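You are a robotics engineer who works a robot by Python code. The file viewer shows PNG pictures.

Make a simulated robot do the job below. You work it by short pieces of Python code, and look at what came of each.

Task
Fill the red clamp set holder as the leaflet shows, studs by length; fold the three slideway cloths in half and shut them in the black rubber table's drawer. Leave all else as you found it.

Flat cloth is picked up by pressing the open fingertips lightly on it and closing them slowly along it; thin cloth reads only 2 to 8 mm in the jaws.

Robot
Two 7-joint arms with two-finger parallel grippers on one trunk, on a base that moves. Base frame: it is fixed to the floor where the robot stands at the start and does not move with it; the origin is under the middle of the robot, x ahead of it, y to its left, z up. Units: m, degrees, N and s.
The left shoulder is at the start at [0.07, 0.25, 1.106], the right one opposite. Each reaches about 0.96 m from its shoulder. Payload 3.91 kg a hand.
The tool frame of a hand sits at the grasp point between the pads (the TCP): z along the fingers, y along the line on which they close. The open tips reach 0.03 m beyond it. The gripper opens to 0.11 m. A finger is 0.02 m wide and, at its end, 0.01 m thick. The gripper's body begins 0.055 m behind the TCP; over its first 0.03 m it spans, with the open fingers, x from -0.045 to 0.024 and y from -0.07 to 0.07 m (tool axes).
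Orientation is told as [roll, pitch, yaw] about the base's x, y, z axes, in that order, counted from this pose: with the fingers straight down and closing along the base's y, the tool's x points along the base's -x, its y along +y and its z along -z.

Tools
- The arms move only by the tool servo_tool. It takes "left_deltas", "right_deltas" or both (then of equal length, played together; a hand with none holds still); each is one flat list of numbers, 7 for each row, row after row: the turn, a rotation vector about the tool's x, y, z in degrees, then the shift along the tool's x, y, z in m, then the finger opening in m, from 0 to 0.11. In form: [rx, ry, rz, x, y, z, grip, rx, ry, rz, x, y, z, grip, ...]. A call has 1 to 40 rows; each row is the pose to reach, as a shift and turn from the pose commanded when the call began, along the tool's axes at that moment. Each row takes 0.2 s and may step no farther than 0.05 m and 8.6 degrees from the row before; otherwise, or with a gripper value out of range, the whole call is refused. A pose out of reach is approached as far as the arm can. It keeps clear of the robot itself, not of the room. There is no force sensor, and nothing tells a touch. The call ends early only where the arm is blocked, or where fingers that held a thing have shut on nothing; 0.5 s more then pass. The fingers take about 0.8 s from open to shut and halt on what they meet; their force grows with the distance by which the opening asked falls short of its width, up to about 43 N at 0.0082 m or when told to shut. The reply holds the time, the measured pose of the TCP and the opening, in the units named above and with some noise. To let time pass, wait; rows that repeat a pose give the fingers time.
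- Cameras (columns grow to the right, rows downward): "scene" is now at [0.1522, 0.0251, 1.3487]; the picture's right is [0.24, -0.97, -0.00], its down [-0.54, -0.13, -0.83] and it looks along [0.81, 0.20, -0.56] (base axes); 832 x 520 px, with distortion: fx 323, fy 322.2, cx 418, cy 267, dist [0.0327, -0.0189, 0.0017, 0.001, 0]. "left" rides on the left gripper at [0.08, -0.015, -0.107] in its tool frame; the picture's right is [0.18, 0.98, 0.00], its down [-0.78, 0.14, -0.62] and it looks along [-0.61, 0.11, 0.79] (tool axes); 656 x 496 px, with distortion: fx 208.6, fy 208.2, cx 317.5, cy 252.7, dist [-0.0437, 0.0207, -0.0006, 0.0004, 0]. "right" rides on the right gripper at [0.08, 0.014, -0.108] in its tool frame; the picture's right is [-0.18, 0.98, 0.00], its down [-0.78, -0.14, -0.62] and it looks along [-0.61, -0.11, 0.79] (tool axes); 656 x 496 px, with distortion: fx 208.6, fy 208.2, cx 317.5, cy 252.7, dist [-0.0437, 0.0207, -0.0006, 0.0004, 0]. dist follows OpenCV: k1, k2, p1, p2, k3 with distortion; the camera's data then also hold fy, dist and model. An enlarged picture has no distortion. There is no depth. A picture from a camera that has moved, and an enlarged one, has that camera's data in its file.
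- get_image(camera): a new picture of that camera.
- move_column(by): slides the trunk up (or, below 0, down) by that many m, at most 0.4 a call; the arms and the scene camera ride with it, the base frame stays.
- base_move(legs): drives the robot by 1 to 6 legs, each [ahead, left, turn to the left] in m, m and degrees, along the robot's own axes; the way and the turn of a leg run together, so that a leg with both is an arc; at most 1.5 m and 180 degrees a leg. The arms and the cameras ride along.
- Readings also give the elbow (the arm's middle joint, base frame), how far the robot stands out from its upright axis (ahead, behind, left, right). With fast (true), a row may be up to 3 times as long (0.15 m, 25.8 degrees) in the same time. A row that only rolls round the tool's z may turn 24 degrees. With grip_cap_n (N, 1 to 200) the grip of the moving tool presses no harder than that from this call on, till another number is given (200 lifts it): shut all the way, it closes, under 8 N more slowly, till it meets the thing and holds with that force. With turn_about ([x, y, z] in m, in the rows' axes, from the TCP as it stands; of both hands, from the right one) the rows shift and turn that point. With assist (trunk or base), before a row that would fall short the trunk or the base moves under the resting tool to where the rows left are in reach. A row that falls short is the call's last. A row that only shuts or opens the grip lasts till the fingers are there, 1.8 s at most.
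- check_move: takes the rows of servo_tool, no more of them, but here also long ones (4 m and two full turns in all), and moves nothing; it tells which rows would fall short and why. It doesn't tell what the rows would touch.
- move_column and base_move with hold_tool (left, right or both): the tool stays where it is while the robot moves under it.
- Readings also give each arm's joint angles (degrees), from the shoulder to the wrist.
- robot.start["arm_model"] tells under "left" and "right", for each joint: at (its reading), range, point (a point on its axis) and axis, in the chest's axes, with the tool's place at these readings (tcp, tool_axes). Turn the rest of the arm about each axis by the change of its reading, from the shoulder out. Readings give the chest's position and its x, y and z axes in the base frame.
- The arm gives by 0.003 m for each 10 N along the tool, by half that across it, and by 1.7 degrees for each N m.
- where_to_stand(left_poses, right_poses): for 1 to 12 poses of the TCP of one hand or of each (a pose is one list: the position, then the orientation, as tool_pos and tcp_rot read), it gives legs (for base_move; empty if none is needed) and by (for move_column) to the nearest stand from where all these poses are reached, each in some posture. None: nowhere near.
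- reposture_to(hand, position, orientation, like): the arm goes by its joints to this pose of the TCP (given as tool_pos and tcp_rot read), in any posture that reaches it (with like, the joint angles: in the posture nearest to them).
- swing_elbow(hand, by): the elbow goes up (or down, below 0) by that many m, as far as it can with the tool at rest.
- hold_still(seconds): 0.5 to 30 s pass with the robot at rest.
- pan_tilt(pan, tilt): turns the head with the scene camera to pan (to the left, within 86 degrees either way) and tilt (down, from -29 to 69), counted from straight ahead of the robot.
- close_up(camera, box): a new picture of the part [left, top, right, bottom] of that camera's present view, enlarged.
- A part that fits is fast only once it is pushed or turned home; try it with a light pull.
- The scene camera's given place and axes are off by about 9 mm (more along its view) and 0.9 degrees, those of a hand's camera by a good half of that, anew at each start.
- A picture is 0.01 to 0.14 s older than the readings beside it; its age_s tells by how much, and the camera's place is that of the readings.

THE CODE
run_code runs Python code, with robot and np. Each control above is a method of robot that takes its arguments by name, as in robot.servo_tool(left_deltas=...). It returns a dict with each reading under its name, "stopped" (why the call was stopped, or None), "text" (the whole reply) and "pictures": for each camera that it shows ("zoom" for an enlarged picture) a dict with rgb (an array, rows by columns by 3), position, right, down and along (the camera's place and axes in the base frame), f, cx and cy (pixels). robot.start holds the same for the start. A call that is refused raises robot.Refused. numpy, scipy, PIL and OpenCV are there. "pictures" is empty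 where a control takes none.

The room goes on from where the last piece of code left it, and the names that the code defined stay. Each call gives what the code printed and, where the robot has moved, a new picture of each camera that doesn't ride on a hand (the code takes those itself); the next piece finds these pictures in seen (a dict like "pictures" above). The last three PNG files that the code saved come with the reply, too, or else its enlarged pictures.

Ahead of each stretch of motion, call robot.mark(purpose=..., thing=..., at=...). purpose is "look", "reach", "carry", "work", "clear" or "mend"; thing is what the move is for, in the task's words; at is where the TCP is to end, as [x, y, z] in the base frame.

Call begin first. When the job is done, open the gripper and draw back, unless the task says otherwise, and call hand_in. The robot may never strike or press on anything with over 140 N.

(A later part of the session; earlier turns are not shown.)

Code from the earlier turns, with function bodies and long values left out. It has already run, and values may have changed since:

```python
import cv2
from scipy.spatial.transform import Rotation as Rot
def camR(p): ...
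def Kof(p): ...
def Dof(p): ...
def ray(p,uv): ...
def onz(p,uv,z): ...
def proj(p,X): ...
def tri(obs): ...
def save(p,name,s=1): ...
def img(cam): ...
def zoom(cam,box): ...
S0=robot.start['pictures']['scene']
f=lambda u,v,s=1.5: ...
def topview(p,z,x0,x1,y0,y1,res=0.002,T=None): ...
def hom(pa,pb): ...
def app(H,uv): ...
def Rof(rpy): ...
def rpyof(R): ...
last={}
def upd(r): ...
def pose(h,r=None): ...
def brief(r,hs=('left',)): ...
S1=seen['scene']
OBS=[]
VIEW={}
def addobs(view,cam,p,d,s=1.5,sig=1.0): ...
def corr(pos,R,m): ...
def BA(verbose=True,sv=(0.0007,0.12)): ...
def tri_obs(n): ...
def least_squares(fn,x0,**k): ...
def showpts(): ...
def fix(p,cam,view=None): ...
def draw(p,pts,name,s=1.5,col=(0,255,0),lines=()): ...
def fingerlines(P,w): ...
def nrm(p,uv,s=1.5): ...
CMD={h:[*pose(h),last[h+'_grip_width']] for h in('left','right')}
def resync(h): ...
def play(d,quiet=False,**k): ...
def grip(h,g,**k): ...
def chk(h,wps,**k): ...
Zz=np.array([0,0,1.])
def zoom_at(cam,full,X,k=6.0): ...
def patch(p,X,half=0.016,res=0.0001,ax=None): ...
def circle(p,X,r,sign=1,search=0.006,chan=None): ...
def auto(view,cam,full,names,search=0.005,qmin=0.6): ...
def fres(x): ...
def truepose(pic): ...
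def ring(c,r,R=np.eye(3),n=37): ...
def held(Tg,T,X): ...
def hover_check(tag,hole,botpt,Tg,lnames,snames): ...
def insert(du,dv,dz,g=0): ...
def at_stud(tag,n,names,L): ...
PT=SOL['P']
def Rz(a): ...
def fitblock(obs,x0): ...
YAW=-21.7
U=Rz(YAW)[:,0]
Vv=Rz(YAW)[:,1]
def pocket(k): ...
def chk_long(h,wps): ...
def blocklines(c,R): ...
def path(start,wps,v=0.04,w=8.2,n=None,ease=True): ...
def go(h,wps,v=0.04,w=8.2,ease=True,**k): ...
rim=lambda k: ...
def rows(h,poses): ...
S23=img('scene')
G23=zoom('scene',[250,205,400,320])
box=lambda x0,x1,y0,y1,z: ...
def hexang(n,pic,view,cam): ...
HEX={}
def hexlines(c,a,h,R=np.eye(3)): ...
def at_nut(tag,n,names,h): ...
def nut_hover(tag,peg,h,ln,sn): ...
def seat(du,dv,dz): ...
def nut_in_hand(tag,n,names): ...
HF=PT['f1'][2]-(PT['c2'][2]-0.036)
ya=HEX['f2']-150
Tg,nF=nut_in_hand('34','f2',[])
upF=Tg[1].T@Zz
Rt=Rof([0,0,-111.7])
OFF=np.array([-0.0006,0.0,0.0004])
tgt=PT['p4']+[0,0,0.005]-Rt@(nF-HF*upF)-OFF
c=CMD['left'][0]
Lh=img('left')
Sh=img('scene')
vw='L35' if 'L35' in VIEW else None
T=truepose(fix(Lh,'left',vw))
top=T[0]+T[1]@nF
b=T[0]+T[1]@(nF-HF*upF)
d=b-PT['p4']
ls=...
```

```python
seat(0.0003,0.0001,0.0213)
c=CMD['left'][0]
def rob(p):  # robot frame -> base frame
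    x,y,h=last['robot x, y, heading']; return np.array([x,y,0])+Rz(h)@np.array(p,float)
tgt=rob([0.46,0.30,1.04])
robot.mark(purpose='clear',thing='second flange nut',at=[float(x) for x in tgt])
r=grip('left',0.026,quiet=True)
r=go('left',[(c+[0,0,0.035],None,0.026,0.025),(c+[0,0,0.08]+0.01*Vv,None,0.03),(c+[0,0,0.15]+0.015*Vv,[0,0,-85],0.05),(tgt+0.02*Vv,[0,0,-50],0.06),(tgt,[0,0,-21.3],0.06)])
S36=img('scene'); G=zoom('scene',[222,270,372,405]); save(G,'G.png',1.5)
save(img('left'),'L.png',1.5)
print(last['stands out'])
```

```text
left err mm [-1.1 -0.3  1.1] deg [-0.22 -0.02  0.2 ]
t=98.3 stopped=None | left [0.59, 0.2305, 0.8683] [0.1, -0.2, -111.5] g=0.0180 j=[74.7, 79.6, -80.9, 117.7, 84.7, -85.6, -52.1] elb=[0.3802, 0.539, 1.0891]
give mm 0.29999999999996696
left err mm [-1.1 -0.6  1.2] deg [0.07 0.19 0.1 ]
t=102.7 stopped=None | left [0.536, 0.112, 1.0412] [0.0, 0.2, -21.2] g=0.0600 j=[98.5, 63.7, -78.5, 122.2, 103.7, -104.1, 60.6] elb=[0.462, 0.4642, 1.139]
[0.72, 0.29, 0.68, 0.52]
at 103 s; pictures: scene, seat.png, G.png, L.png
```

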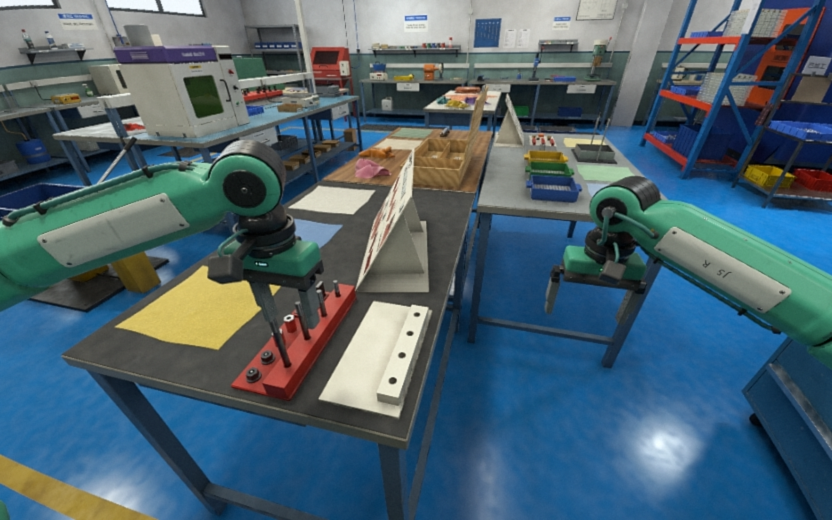

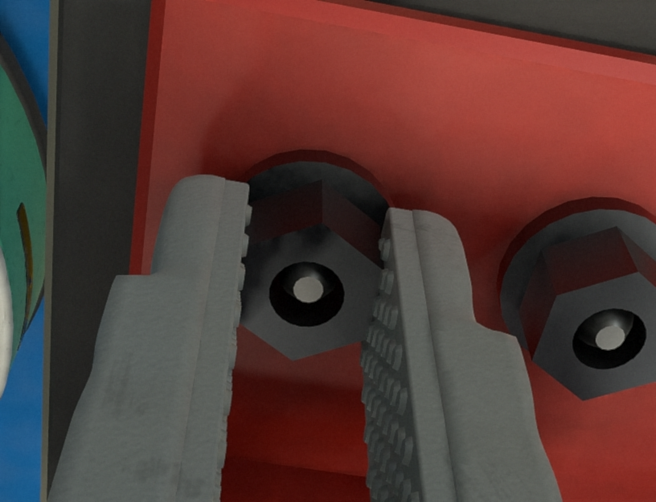

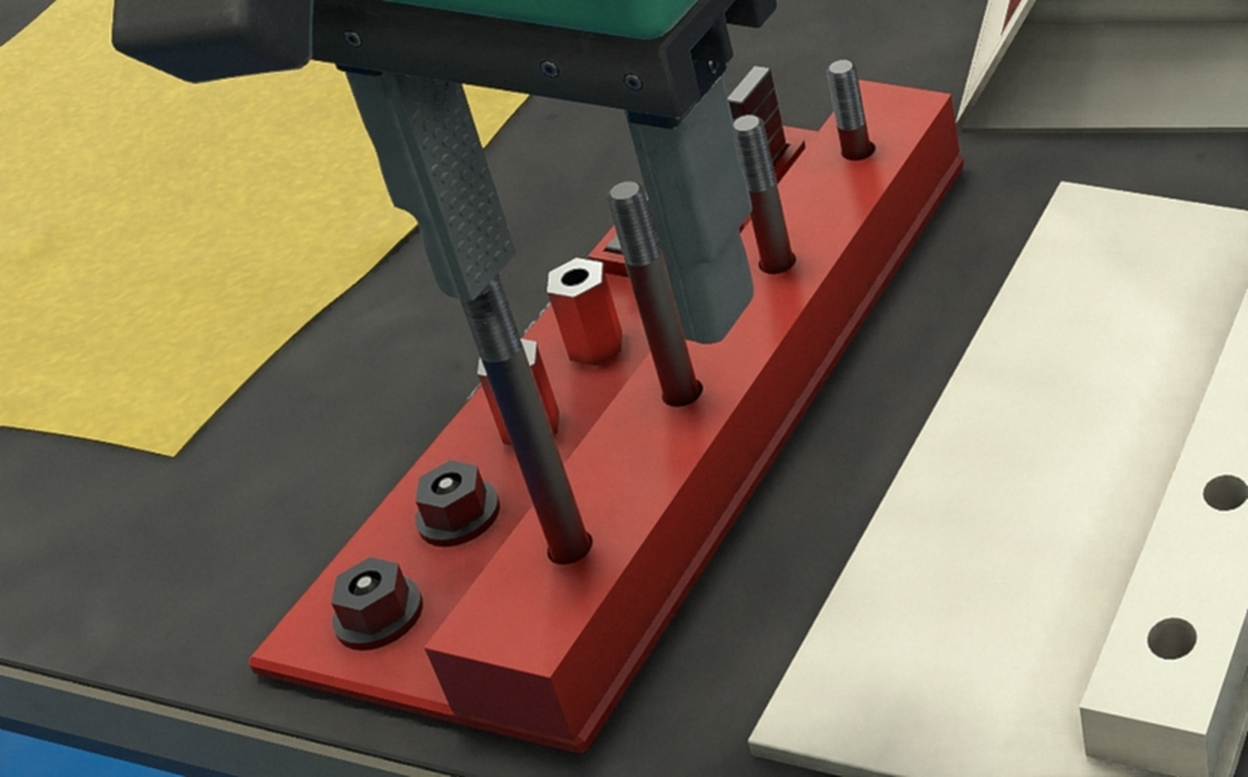

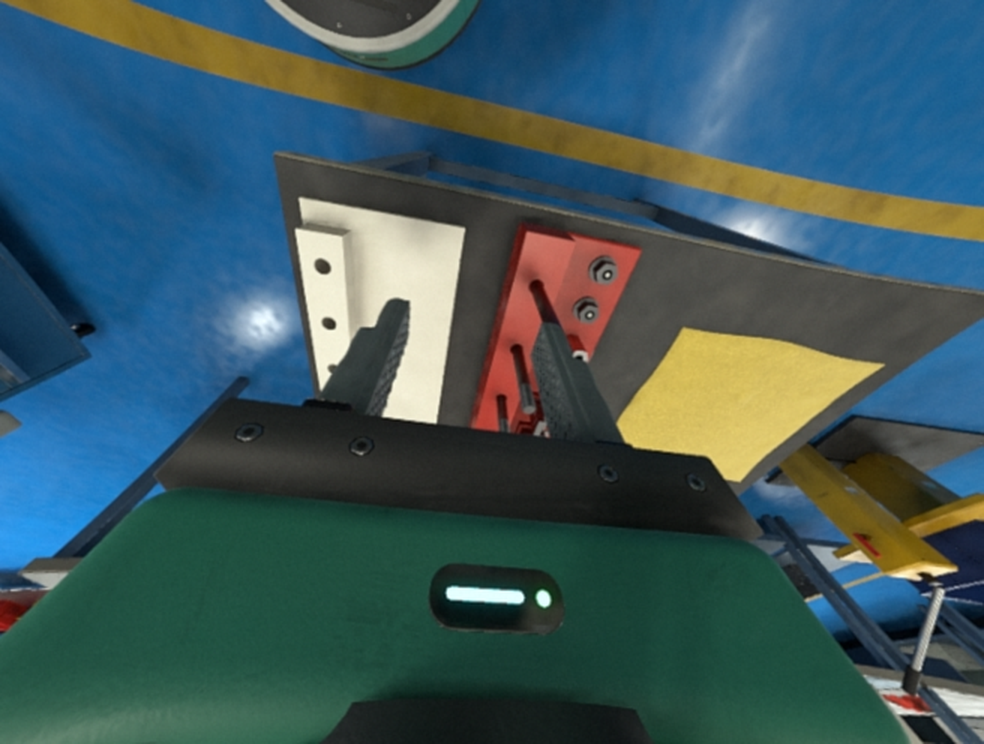

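```python
s36=fix(S36,'scene')
TO=onz(fix(S1,'scene','S1'),(408,441),0.819); print('near right corner',TO, 'near left',onz(fix(S1,'scene','S1'),(62,354),0.819))
TT=np.eye(4); TT[:3,:3]=Rz(YAW); TT[:2,3]=TO[:2]
def uvw(X): return Rz(YAW).T@(np.array(X)-np.r_[TO[:2],0])
def xyz(u,v,z=0): return np.r_[TO[:2],0]+Rz(YAW)@np.array([u,v,z])
def grid(im,x0,x1,y0,y1,res,step=0.5):
    im=im.copy()
    for x in np.arange(np.ceil(x0/step)*step,x1,step):
        r_=int((x1-x)/res); cv2.line(im,(0,r_),(im.shape[1],r_),(255,255,255),1); cv2.putText(im,'%.2f'%x,(2,r_-2),0,0.4,(255,255,0))
    for y in np.arange(np.ceil(y0/step)*step,y1,step):
        c_=int((y1-y)/res); cv2.line(im,(c_,0),(c_,im.shape[0]),(255,255,255),1); cv2.putText(im,'%.2f'%y,(c_+2,12),0,0.4,(255,255,0))
    return im
a=grid(topview(fix(S0,'scene','S0'),0,-1,3,-0.5,3.5,0.006,TT),-1,3,-0.5,3.5,0.006)
b=grid(topview(fix(G23 if False else S23,'scene'),0,-1,3,-0.5,3.5,0.006,TT),-1,3,-0.5,3.5,0.006)
save(np.hstack([a,b]),'floor.png')
print('robot',uvw([0,0,0]))
G=zoom('scene',[0,130,280,330]); save(G,'G.png',1.3)
```

```text
near right corner [ 0.436  -0.0481  0.819 ] near left [0.7178 0.6567 0.819 ]
robot [-0.4229 -0.1165  0.    ]
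at 103 s; pictures: floor.png, G.png
```

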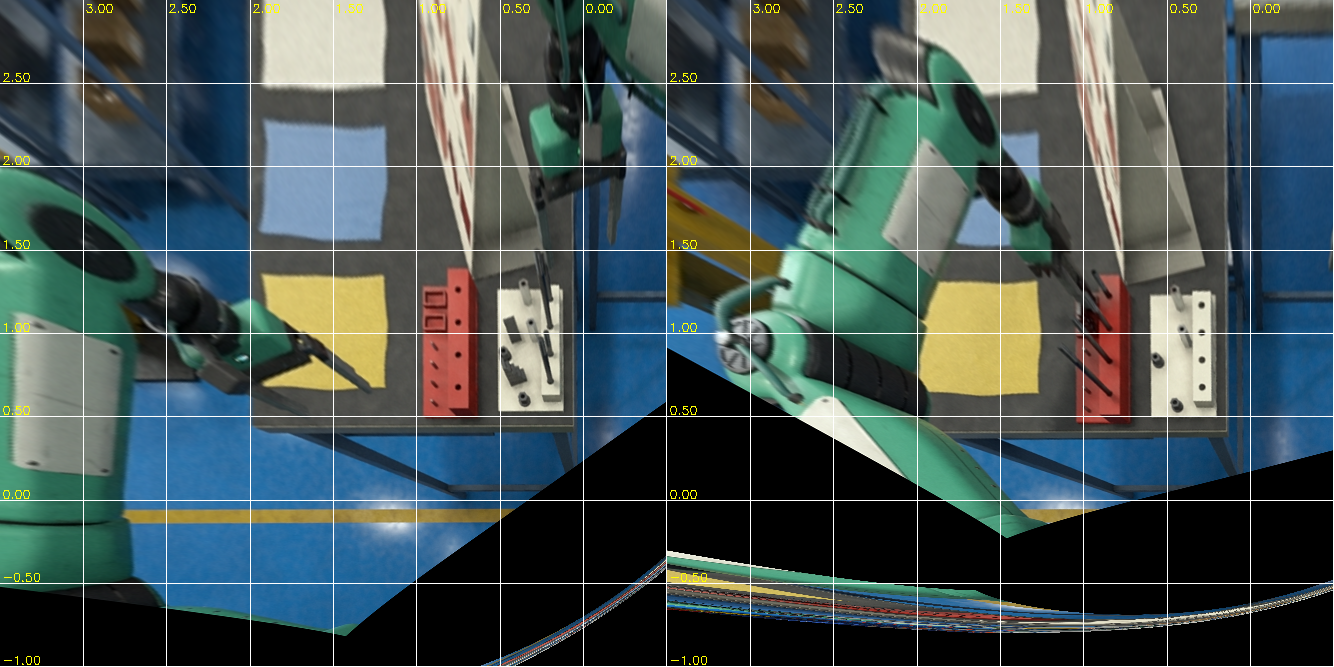

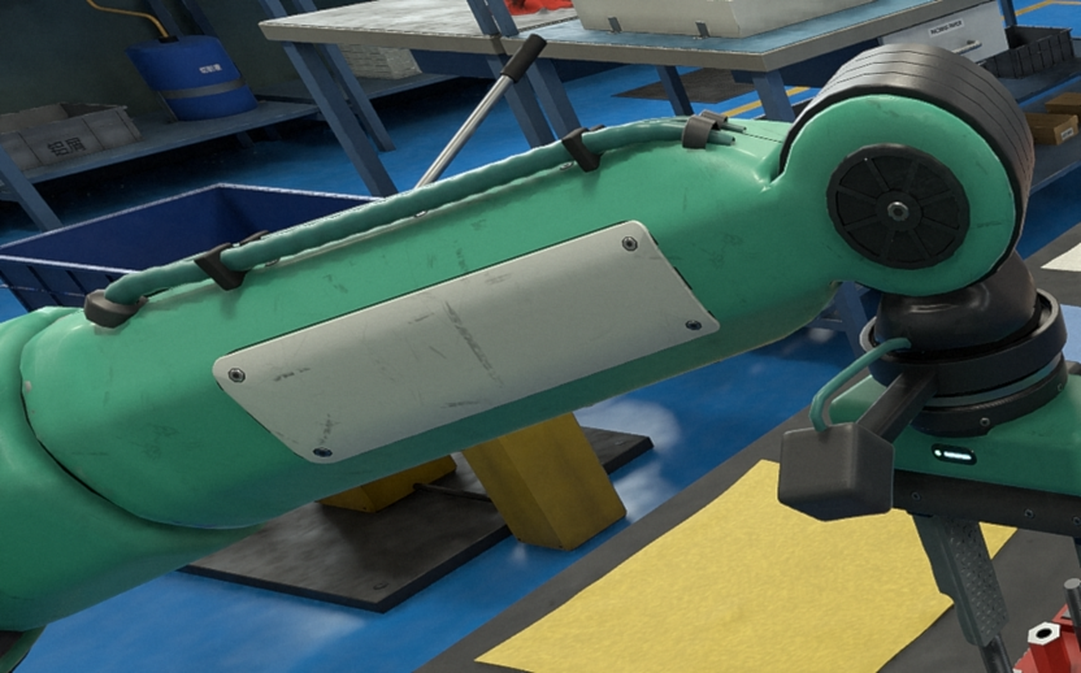

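```python
resync('right')
tgt=rob([0.46,-0.30,1.04])
robot.mark(purpose='clear',thing='right hand, above the studs for the drive to the cloths',at=[float(x) for x in tgt])
r=go('right',[(tgt,[0,0,-21.3],0.06)])
robot.mark(purpose='look',thing='way to the front of the black table',at=[float(x) for x in CMD['left'][0]])
r=upd(robot.pan_tilt(pan=75,tilt=38)); print(r['stands out'])
S37=r['pictures']['scene']
save(grid(topview(fix(S37,'scene'),0,-1.6,2.4,-0.5,3.5,0.005,TT),-1.6,2.4,-0.5,3.5,0.005),'floor.png')
```

```text
right err mm [-1.8 -1.2  0.4] deg [-0.09  0.04  0.1 ]
t=105.5 stopped=None | right [0.3173, -0.4476, 1.0404] [-0.1, 0.0, -21.2] g=0.0600 j=[94.9, 63.8, -74.1, 122.1, -77.2, 105.9, -119.7] elb=[0.0269, -0.655, 1.1261]
[0.51, 0.29, 0.68, 0.68]
Traceback (most recent call last):
  File "code52", line 8, in <module>
    S37=r['pictures']['scene']
        ~~~~~~~~~~~~~^^^^^^^^^
KeyError: 'scene'
at 107 s; pictures: scene
```

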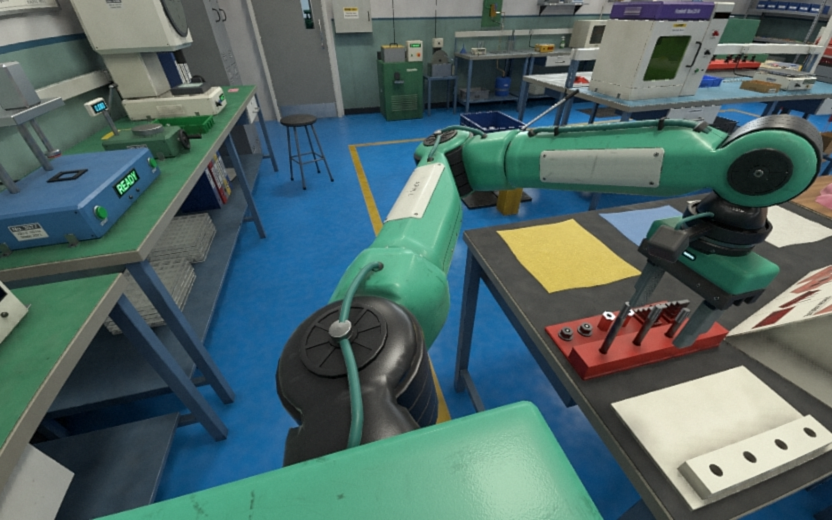

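```python
S37=seen['scene']; s37=fix(S37,'scene')
save(grid(topview(s37,0,-1.6,2.4,-0.5,3.5,0.005,TT),-1.6,2.4,-0.5,3.5,0.005),'floor.png')
for n,uv in dict(leg1=(222,438),leg2=(228,402),leg3=(263,237),stool=(305,188),stool2=(333,181),post=(509,215),plate=(470,208),tleg=(459,390)).items(): print(n,uvw(onz(s37,uv,0)))
for z in(0.8,0.9):
    print(z,[uvw(onz(s37,uv,z))[:2] for uv in [(122,274),(0,465),(139,250),(254,87)]])
```

```text
leg1 [-0.9606  0.7725  0.    ]
leg2 [-0.9673  0.9318  0.    ]
leg3 [-0.9702  2.3164  0.    ]
stool [-0.6703  3.1559 -0.    ]
stool2 [-0.3955  3.2559  0.    ]
post [0.9988 2.1259 0.    ]
plate [0.732  2.3318 0.    ]
tleg [0.0283 0.7198 0.    ]
0.8 [array([-0.9374,  0.829 ]), array([-0.9283,  0.3398]), array([-0.9383,  0.944 ]), array([-0.9648,  3.7372])]
0.9 [array([-0.8279,  0.6718]), array([-0.8204,  0.2732]), array([-0.8286,  0.7656]), array([-0.8503,  3.0419])]
at 107 s; pictures: floor.png
```

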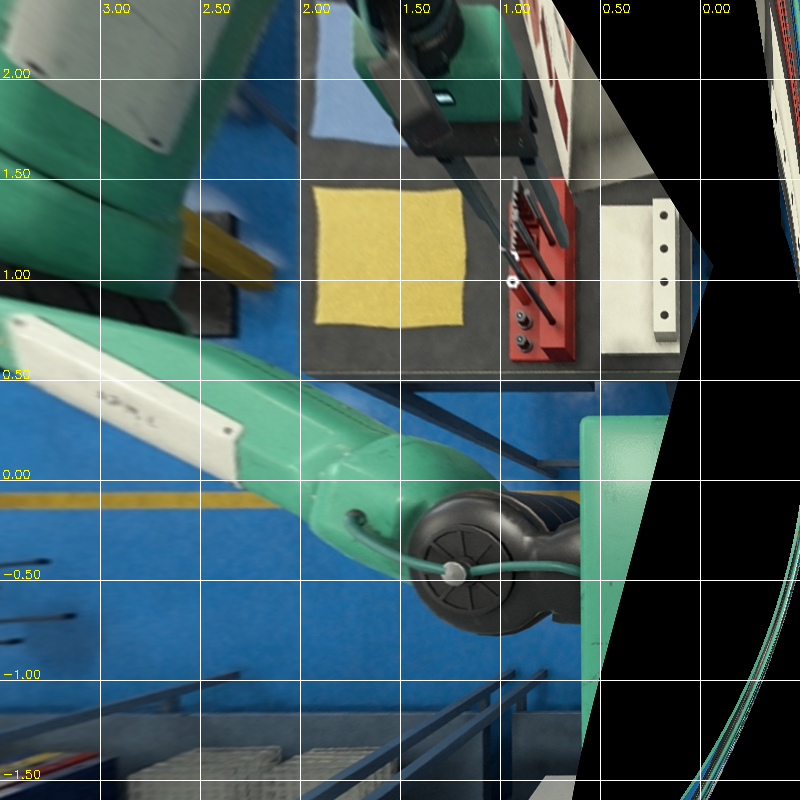

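```python
def basepose():
    x,y,h=last['robot x, y, heading']; q=uvw([x,y,0]); return np.array([q[0],q[1],h-YAW])
def legto(a,b):
    d=Rz(-a[2])[:2,:2]@(np.array(b[:2])-a[:2]); th=b[2]-a[2]
    k=1 if abs(th)<1e-3 else np.radians(th)/(2*np.sin(np.radians(th)/2))
    w=k*Rz(-th/2)[:2,:2]@d; return [float(w[0]),float(w[1]),float(th)]
def drive(stands,**k):
    a=basepose(); legs=[]
    for b in stands: b=np.array(b,float); legs.append(legto(a,b)); a=b
    p0={h:pose(h) for h in CMD}; x0=np.array(last['robot x, y, heading'])
    r=upd(robot.base_move(legs=legs,**k)); x1=np.array(last['robot x, y, heading'])
    D=Rz(x1[2]-x0[2])
    for h in CMD:
        if k.get('hold_tool') in (h,'both'): continue
        CMD[h][0]=np.r_[x1[:2],0]+D@(CMD[h][0]-np.r_[x0[:2],0]); CMD[h][1]=D@CMD[h][1]
    print('legs',np.round(legs,3),'now',basepose(),r['stopped']); return r
robot.mark(purpose='reach',thing='slideway cloths at the front of the black table',at=[float(x) for x in xyz(0.87,0.84,1.04)])
upd(robot.pan_tilt(pan=0,tilt=45))
r=drive([(-0.42,0.93,0.4),(-0.15,1.24,-20)])
print(r['text'])
```

```text
legs [[  0.011   1.046   0.   ]
 [  0.214   0.353 -20.4  ]] now [ -0.1523   1.2401 -19.5   ] None
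time_s: 117.0
left_tool_pos: [1.2972, 1.0834, 1.0408]
left_tcp_rot: [0.0, 0.2, -41.4]
left_grip_width: 0.06
left_joint angles: [98.7, 63.7, -78.5, 122.1, 103.9, -104.2, 60.5]
left_elbow: [1.3489, 1.439, 1.138]
right_tool_pos: [0.9008, 0.6339, 1.0405]
right_tcp_rot: [-0.1, 0.0, -41.3]
right_grip_width: 0.06
right_joint angles: [94.9, 63.7, -74.0, 122.1, -77.2, 105.9, -119.5]
right_elbow: [0.556, 0.5389, 1.1258]
trunk travel left (down, up): [-0.539, 0.401]
robot x, y, heading: [0.753, 1.1605, -41.2]
stands out: [0.51, 0.29, 0.68, 0.68]
chest position: [0.759, 1.1607, 1.1041]
chest axes: [[0.7497, -0.6618, -0.0034], [0.6618, 0.7497, -0.0003], [0.0028, -0.002, 1.0]]
head pan, tilt: [-0.1, 45.0]
at 117 s; pictures: scene
```

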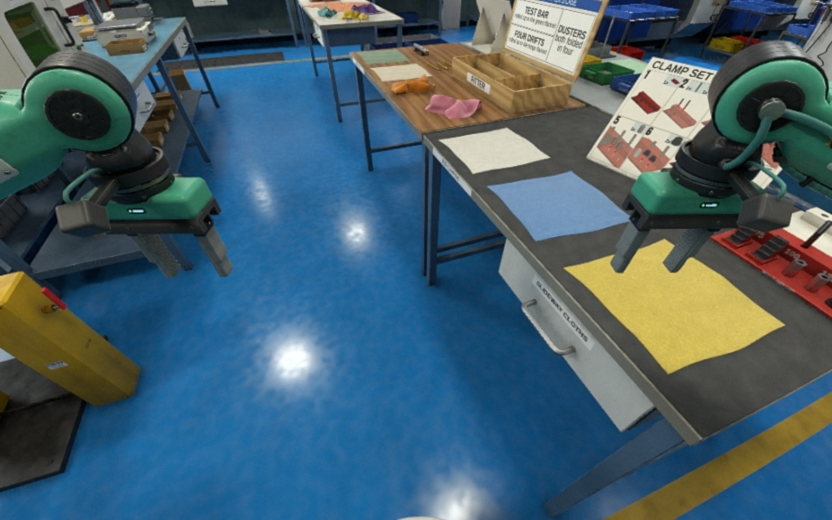

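```python
S38=seen['scene']; s38=fix(S38,'scene')
H1=zoom('scene',[470,220,710,450]); save(H1,'H1.png',1.5)
H2=zoom('scene',[410,110,580,216]); save(H2,'H2.png',1.2)
save(grid(topview(s38,0.819,-0.1,1.3,-0.1,1.0,0.0013,TT),-0.1,1.3,-0.1,1.0,0.0013,0.1),'top.png')
```

```text
at 117 s; pictures: H1.png, H2.png, top.png
```

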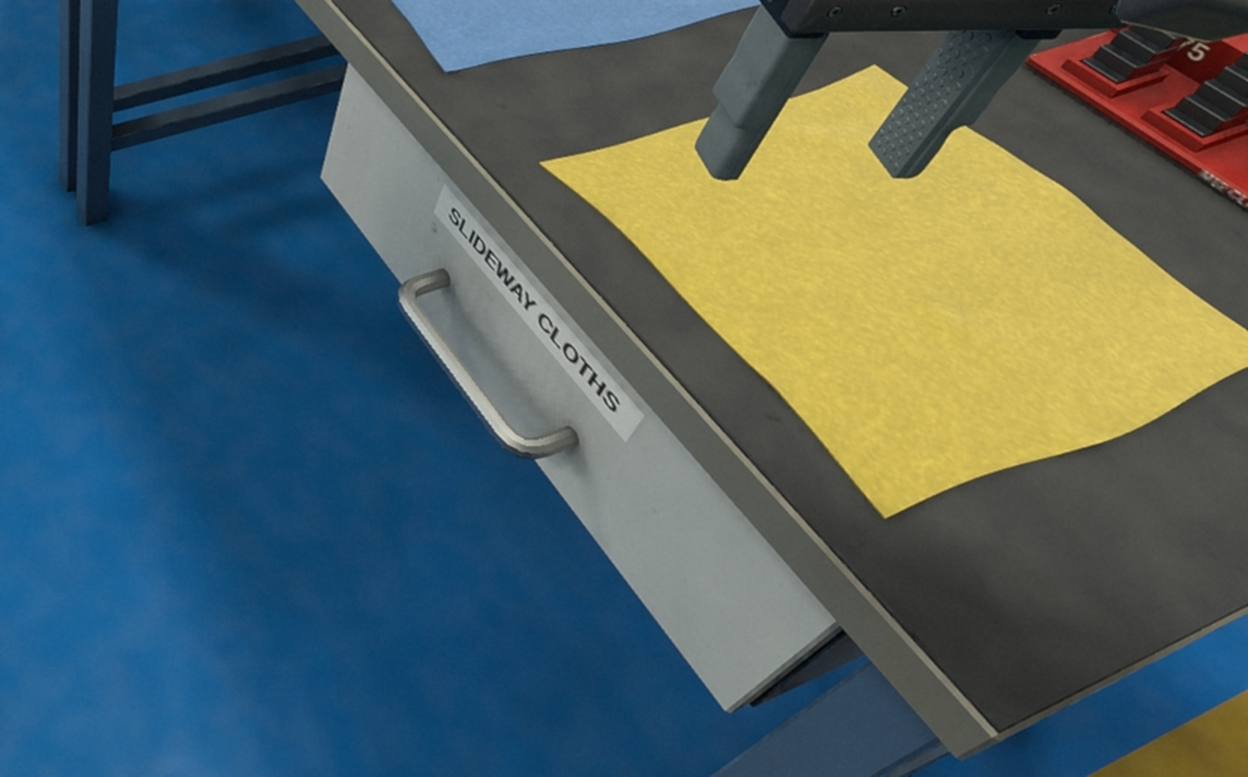

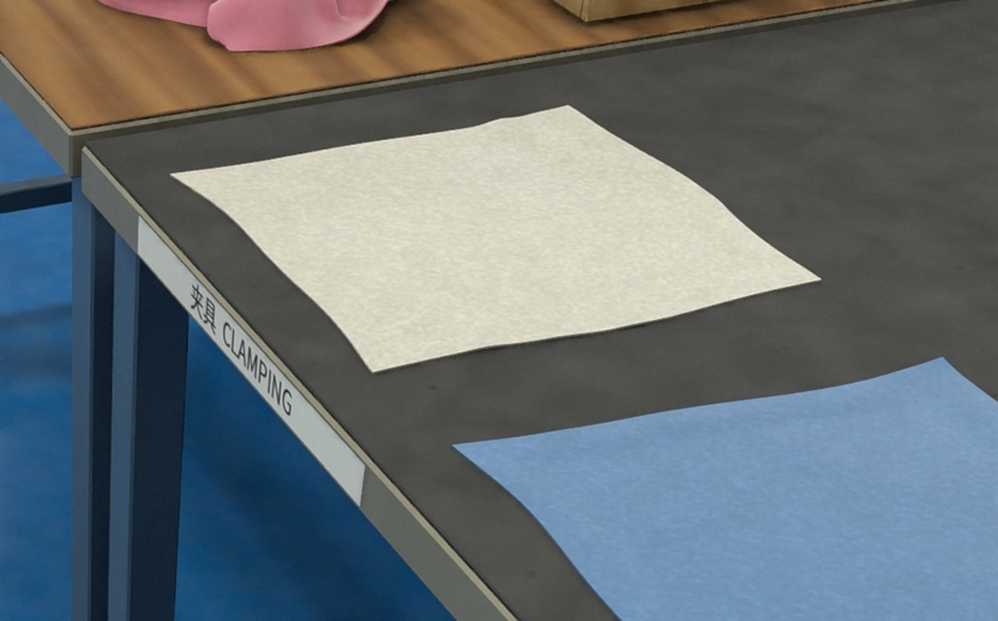

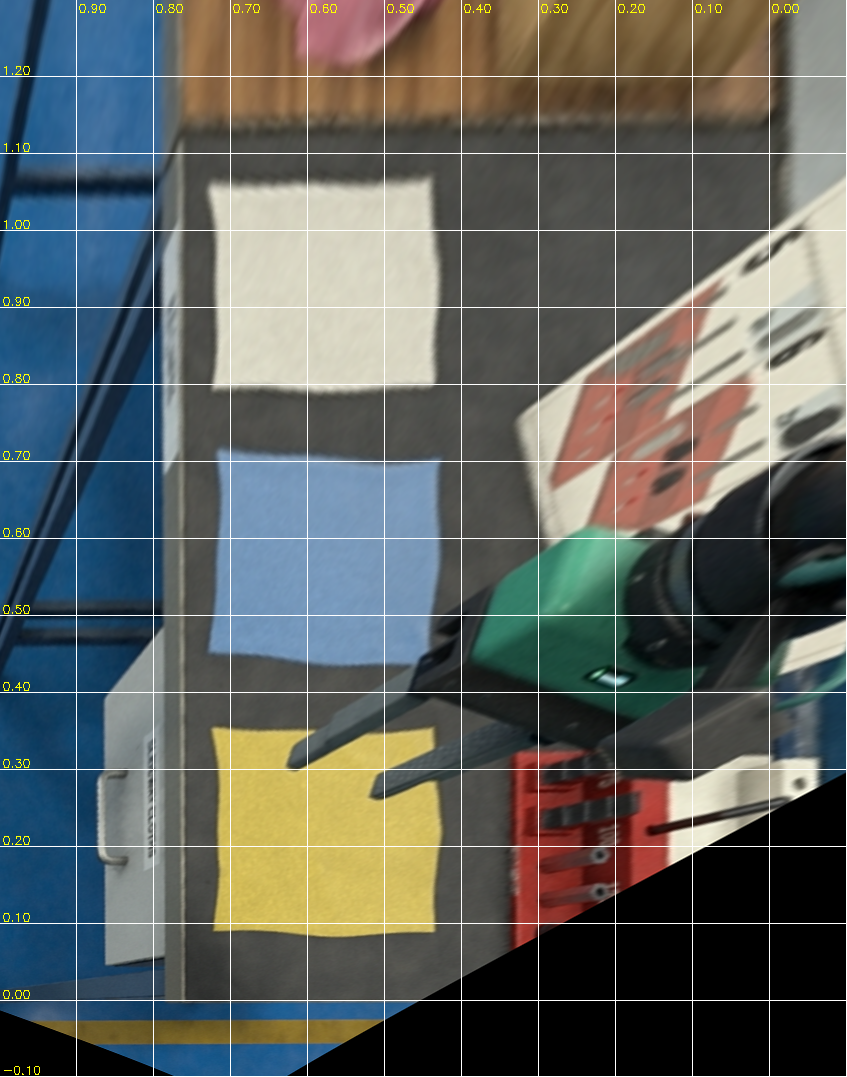

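```python
def onv(p,uv,v):
    o,d=ray(p,uv); ou=uvw(o); du=Rz(YAW).T@d; return ou+du*(v-ou[1])/du[1]
h1=fix(H1,'scene')
for n,uv in dict(bl=(321,177),br=(728,712),m1=(441,278),m2=(567,438),tr=(838,622),edge=(962,757)).items(): print(n,onv(h1,f(*uv),0.752))
robot.mark(purpose='reach',thing="black rubber table's drawer",at=[float(x) for x in xyz(0.28,0.80,0.73)])
r=drive([(0.40,1.33,-90)])
S39=img('scene'); s39=fix(S39,'scene')
H3=zoom('scene',[330,230,630,420]); save(H3,'H3.png',1.5)
save(img('right'),'R.png',1.2)
```

```text
bl [0.527  0.752  0.6468]
br [0.0642 0.752  0.6504]
m1 [0.369  0.752  0.6933]
m2 [0.2277 0.752  0.6932]
tr [0.0646 0.752  0.7771]
edge [-0.002   0.752   0.7807]
legs [[  0.262   0.536 -70.5  ]] now [  0.4013   1.3309 -89.5   ] None
at 121 s; pictures: scene, H3.png, R.png
```

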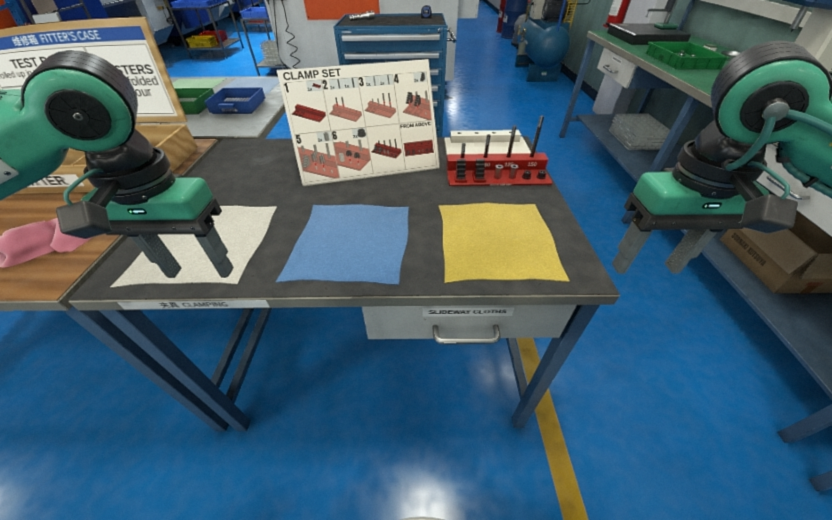

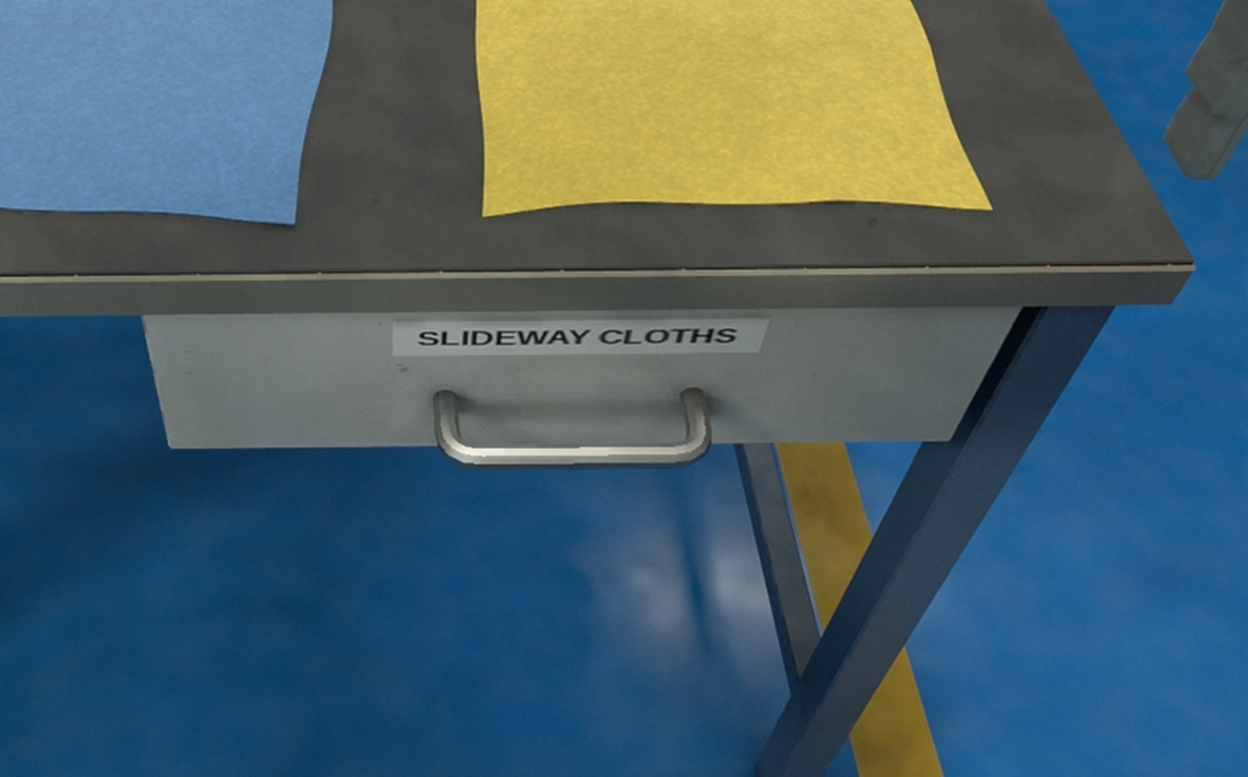

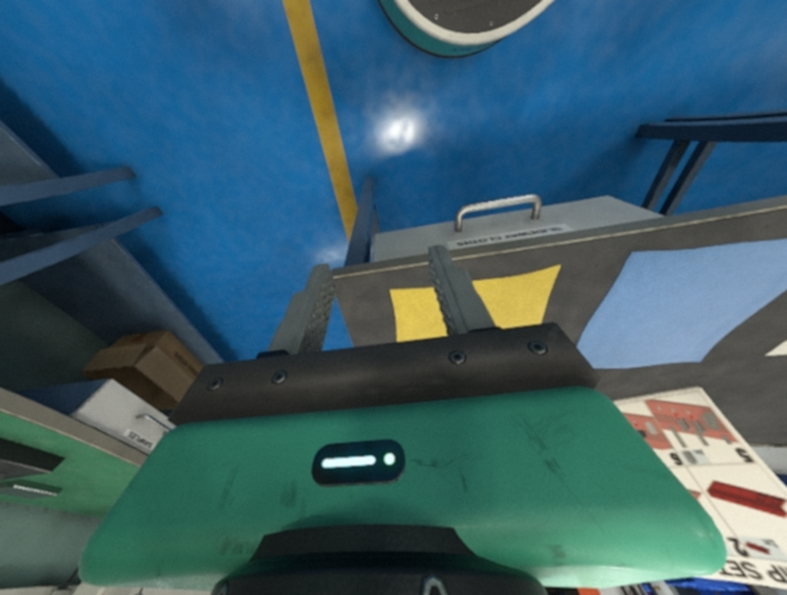

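```python
a=zoom('scene',[272,55,448,190]); b=zoom('scene',[435,108,565,190])
save(a,'leaf2.png',1.6); save(b,'holder.png',1.6)
h3=fix(H3,'scene')
R39=img('right'); RZ=zoom('right',[300,130,570,260]); save(RZ,'RZ.png',1.5)
for n,(p,q) in dict(bl=((321,177),(168,447)),br=((728,712),(948,440)),m1=((441,278),(445,398)),m2=((567,438),(692,396)),edge=((962,757),(1172,302)),edgetop=((997,735),(1193,266)),y1=((540,163),(483,216)),y2=((886,517),(992,209)),b2=((446,71),(295,224))).items():
    X,e_=tri([(h1,f(*p)),(h3,f(*q))]); print(n,uvw(X),e_)
```

```text
bl [0.5279 0.7516 0.6455] [0.0004, 0.0004]
br [0.0645 0.7508 0.6476] [0.0006, 0.0006]
m1 [0.365  0.7563 0.7001] [0.0004, 0.0004]
m2 [0.2256 0.7554 0.6991] [0.0006, 0.0006]
edge [-0.0022  0.7629  0.7931] [0.0007, 0.0007]
edgetop [-0.0015  0.7625  0.8202] [0.0001, 0.0001]
y1 [0.3486 0.73   0.8247] [0.0004, 0.0004]
y2 [0.0887 0.7285 0.826 ] [0.0004, 0.0004]
b2 [0.4443 0.7366 0.8273] [0.0008, 0.0008]
at 121 s; pictures: leaf2.png, holder.png, RZ.png
```

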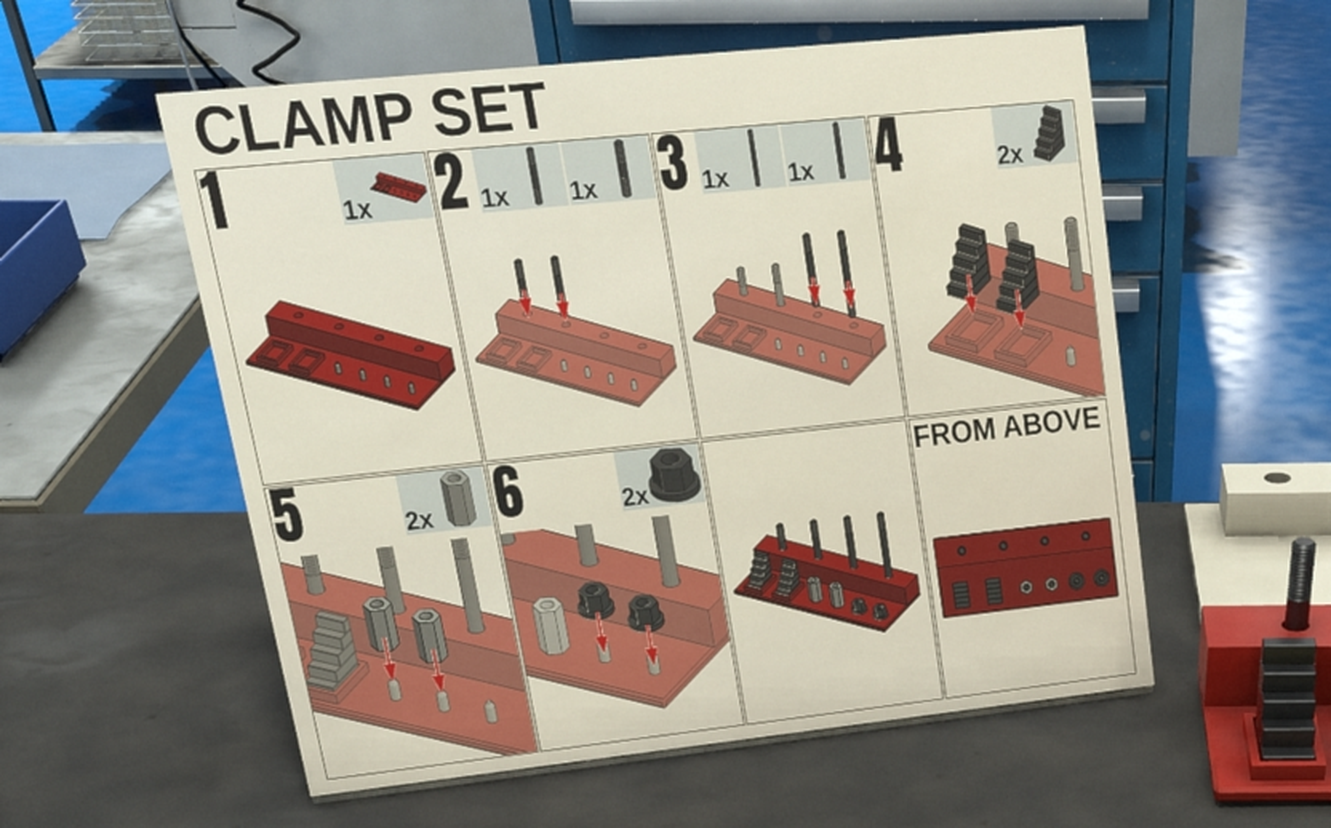

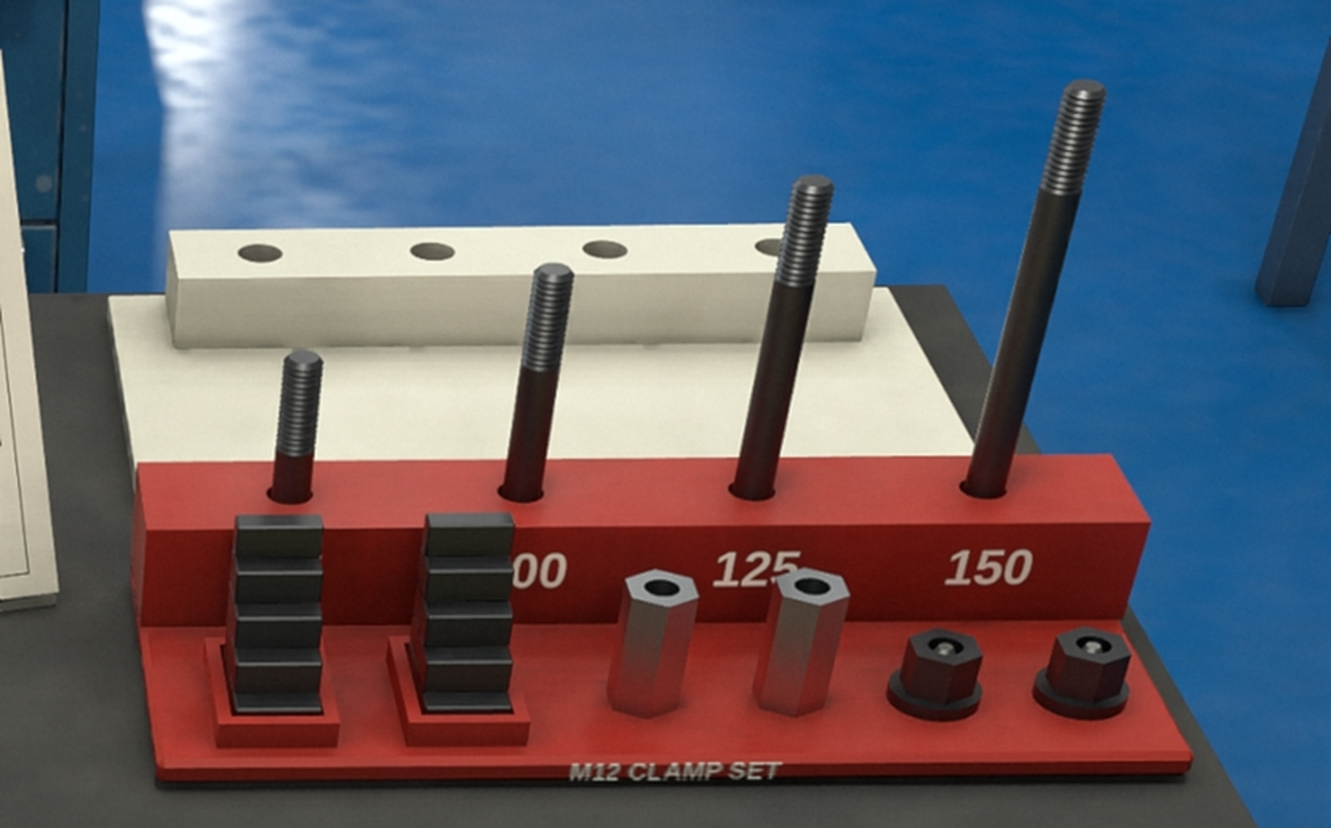

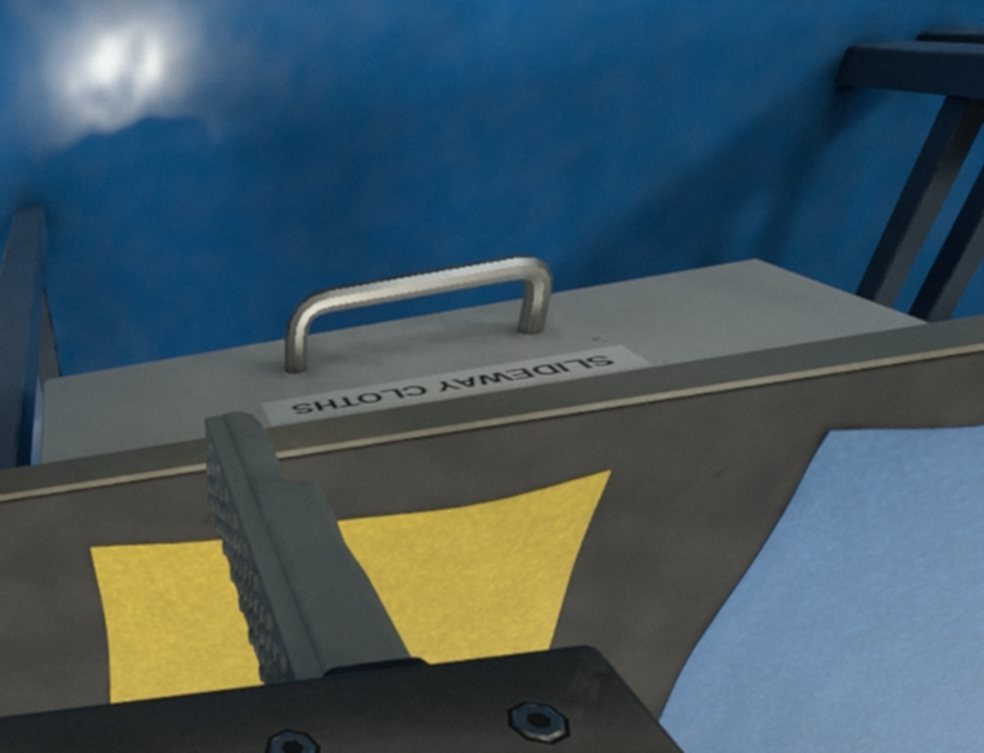

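```python
rz=fix(RZ,'right')
for n,(p,q) in dict(m1=((445,398),(531,329)),m2=((692,396),(295,368)),bar=((570,455),(418,283)),bl=((168,447),(756,259)),y1=((483,216),(611,470)),y2=((992,209),(91,547)),b2=((295,224),(829,431))).items():
    X,e_=tri([(h3,f(*p)),(rz,f(*q))]); print(n,uvw(X),e_)
print('bar',uvw(tri([(h3,f(570,455)),(rz,f(418,283)),(h1,f(459,372))])[0]))
# in table axes: fingers down, closing along v, camera towards +u ; tilt>0 leans the hand's body towards the robot (+v)
def Rcl(tilt=0,roll=0): return Rz(YAW)@Rot.from_euler('x',-tilt,degrees=True).as_matrix()@Rot.from_euler('y',roll,degrees=True).as_matrix()@Rz(-YAW)@Rof([0,0,YAW-180])
print(Rz(YAW).T@Rcl(0),Rz(YAW).T@Rcl(60)[:,2])
HB=np.array([0.295,0.797,0.70])
for t in(55,65):
    R=Rcl(t); g=xyz(*HB)-0.012*R[:,2]
    chk_long('right',[(xyz(0.2,0.88,0.93),Rof([0,0,YAW-140])),(g-0.07*R[:,2],R),(g,R),(g+0.1*Vv,R),(g+0.2*Vv,R),(g+0.25*Vv,R),(g+0.3*Vv,R),(g+0.35*Vv,R)])
```

```text
m1 [0.3653 0.751  0.6963] [0.0019, 0.0019]
m2 [0.2249 0.7501 0.6954] [0.0018, 0.0018]
bar [0.2973 0.7874 0.6916] [0.0004, 0.0004]
bl [0.5289 0.7485 0.6421] [0.0012, 0.0012]
y1 [0.3486 0.7271 0.823 ] [0.0015, 0.0015]
y2 [0.0883 0.7266 0.8252] [0.0013, 0.0013]
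b2 [0.4449 0.732  0.8234] [0.0016, 0.0016]
bar [0.297  0.7867 0.6906]
[[ 1.  0.  0.]
 [ 0. -1.  0.]
 [ 0.  0. -1.]] [-0.    -0.866 -0.5  ]
right hand would fall short: row 2, 3, 4, 5, 6, 7, 8 (row 2: joint 3, 5 at its end (1 is at the shoulder); short by 0.009 m and 3.0 degrees; another posture of the arm reaches the last pose; with assist the robot looks for a place from which the rows are in reach)
right hand would fall short: row 2, 3, 4, 5, 6, 7, 8 (row 2: joint 5 at its end (1 is at the shoulder); short by 0.077 m and 27.0 degrees; another posture of the arm reaches the last pose; with assist the robot looks for a place from which the rows are in reach)
at 121 s; pictures: scene
```

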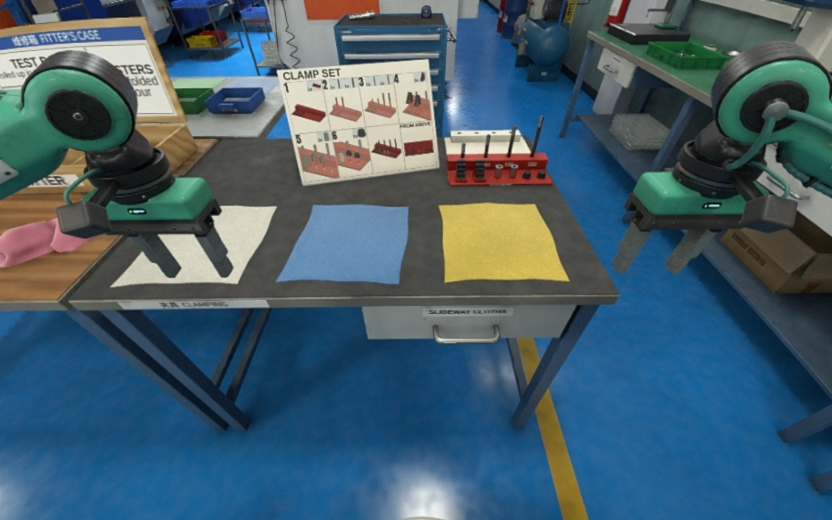

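```python
AM=robot.start['arm_model']
def FK(h,q):
    m=AM[h]; R=np.eye(3); t=np.zeros(3); pts=[]; axs=[]
    for i in range(7):
        a=np.array(m['axis'][i]); a=a/np.linalg.norm(a); p=np.array(m['point'][i]); pts.append(R@p+t); axs.append(R@a)
        Ri=cv2.Rodrigues(a*np.radians(q[i]-m['at'][i]))[0]; t=R@(p-Ri@p)+t; R=R@Ri
    return R@np.array(m['tcp'])+t, R@np.array(m['tool_axes']).T, np.array(pts), np.array(axs)
def chest(r=None):
    r=r or last; return np.array(r['chest position']),np.array(r['chest axes']).T
cp,cR=chest()
for h in('left','right'):
    p,R,pts,_=FK(h,last[h+'_joint angles']); print(cp+cR@p,last[h+'_tool_pos'],rpyof(cR@R),cp+cR@pts[3],last[h+'_elbow'])
    p,R,pts,_=FK(h,last[h+'_joint angles']); print(cp+cR.T@p)
```

```text
[1.4118 0.5113 1.0443] [1.4111, 0.507, 1.0417] [   0.1279   -0.0832 -111.595 ] [1.7632 0.5799 1.1393] [1.7642, 0.5781, 1.1381]
[0.8586 1.3487 1.0439]
[0.8547 0.7316 1.0425] [0.8534, 0.7271, 1.0406] [   0.0266   -0.2303 -111.4628] [0.6467 1.0197 1.1258] [0.6479, 1.0181, 1.1271]
[1.4158 1.5688 1.0439]
at 121 s; pictures: none, as the robot has not moved
```

```python
def chest_at(u,v,z,hd=-90): return xyz(u,v,z)+Rz(YAW+hd)@[0.0045,0,0],Rz(YAW+hd)
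def IK(h,q,p,R,ch,it=30):
    cp,cR=ch; p=cR.T@(p-cp); R=cR.T@R; q=np.array(q,float); rg=np.array(AM[h]['range']); mid=rg.mean(1); hf=(rg[:,1]-rg[:,0])/2
    for k in range(it):
        pc,Rc_,pts,axs=FK(h,q); e=np.r_[p-pc,0.3*Rot.from_matrix(R@Rc_.T).as_rotvec()]
        J=np.r_[np.cross(axs,pc-pts).T,0.3*axs.T]; Ji=J.T@np.linalg.inv(J@J.T+1e-4*np.eye(6))
        g=-((q-mid)/hf)**7*0.05
        q=np.clip(q+np.degrees(Ji@e+(np.eye(7)-Ji@J)@g),rg[:,0],rg[:,1])
        if np.linalg.norm(e)<1e-4 and k>2: break
    return q,np.linalg.norm(e),cp+cR@pts[3]
def sim(h,q,start,wps,ch,show=True):
    cur=start
    for wp in wps:
        ps=path(cur,[wp],0.04,8,ease=False); mx=0
        for p,R,g in ps: q,e_,el=IK(h,q,p,R,ch); mx=max(mx,e_)
        cur=ps[-1]
        if show: print('  ',h,uvw(cur[0]).round(3),'q',q.round(0),'err %.4f'%mx,'elbow',uvw(el).round(2))
    return q,cur
HB=np.array([0.296,0.788,0.694])
for cz,t in[(1.105,50),(0.95,55),(0.9,60)]:
    print(cz,t); R=Rcl(t); g=xyz(*HB)-0.012*R[:,2]; st=[CMD['right'][0]+[0,0,max(cz-1.105,-0.1)],CMD['right'][1],0.06]
    sim('right',last['right_joint angles'],st,[(xyz(0.2,0.88,0.90),Rof([0,0,YAW-140])),(g-0.07*R[:,2],R),(g,R),(g+0.15*Vv,R),(g+0.3*Vv,R)],chest_at(0.40,1.33,cz))
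```

```text
1.105 50
   right [0.2  0.88 0.9 ] q [ 87.  52. -90. 126. -92.  89. -55.] err 0.0000 elbow [-0.15  1.    1.09]
   right [0.296 0.851 0.747] q [  87.   23. -133.  126. -164.   86.   39.] err 0.0150 elbow [0.01 0.89 1.07]
   right [0.296 0.797 0.702] q [  88.   19. -138.  115. -164.   75.   43.] err 0.0152 elbow [0.03 0.88 1.08]
   right [0.296 0.947 0.702] q [  85.    5. -147.  131. -164.   97.   63.] err 0.0163 elbow [0.12 0.86 1.06]
   right [0.296 1.097 0.702] q [  71.  -14. -147.  138. -156.  115.   84.] err 0.0828 elbow [0.26 0.9  0.97]
0.95 55
   right [0.2  0.88 0.9 ] q [107.  50. -87. 122. -72.  98. -56.] err 0.0000 elbow [-0.15  1.    1.03]
   right [0.296 0.855 0.741] q [  88.   33. -109.  139. -159.   98.   20.] err 0.0000 elbow [-0.05  0.91  0.93]
   right [0.296 0.798 0.701] q [  87.   33. -113.  129. -162.   87.   20.] err 0.0000 elbow [-0.05  0.92  0.93]
   right [0.296 0.948 0.701] q [  96.   15. -132.  144. -157.  108.   51.] err 0.0278 elbow [0.06 0.87 0.98]
   right [0.296 1.098 0.701] q [  97.  -23. -138.  144. -125.  115.  104.] err 0.1089 elbow [0.32 0.9  0.98]
0.9 60
   right [0.2  0.88 0.9 ] q [115.  49. -88. 119. -65. 100. -58.] err 0.0000 elbow [-0.14  1.01  1.02]
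   right [0.296 0.859 0.735] q [  96.   31. -112.  142. -156.  100.   25.] err 0.0000 elbow [-0.04  0.91  0.93]
   right [0.296 0.798 0.7  ] q [  96.   32. -116.  132. -160.   90.   23.] err 0.0000 elbow [-0.05  0.91  0.93]
   right [0.296 0.948 0.7  ] q [ 109.    7. -133.  144. -149.  107.   61.] err 0.0599 elbow [0.11 0.88 1.02]
   right [0.296 1.098 0.7  ] q [ 109.  -23. -126.  144. -114.  115.  107.] err 0.1508 elbow [0.32 0.91 1.01]
at 121 s; pictures: none, as the robot has not moved
```

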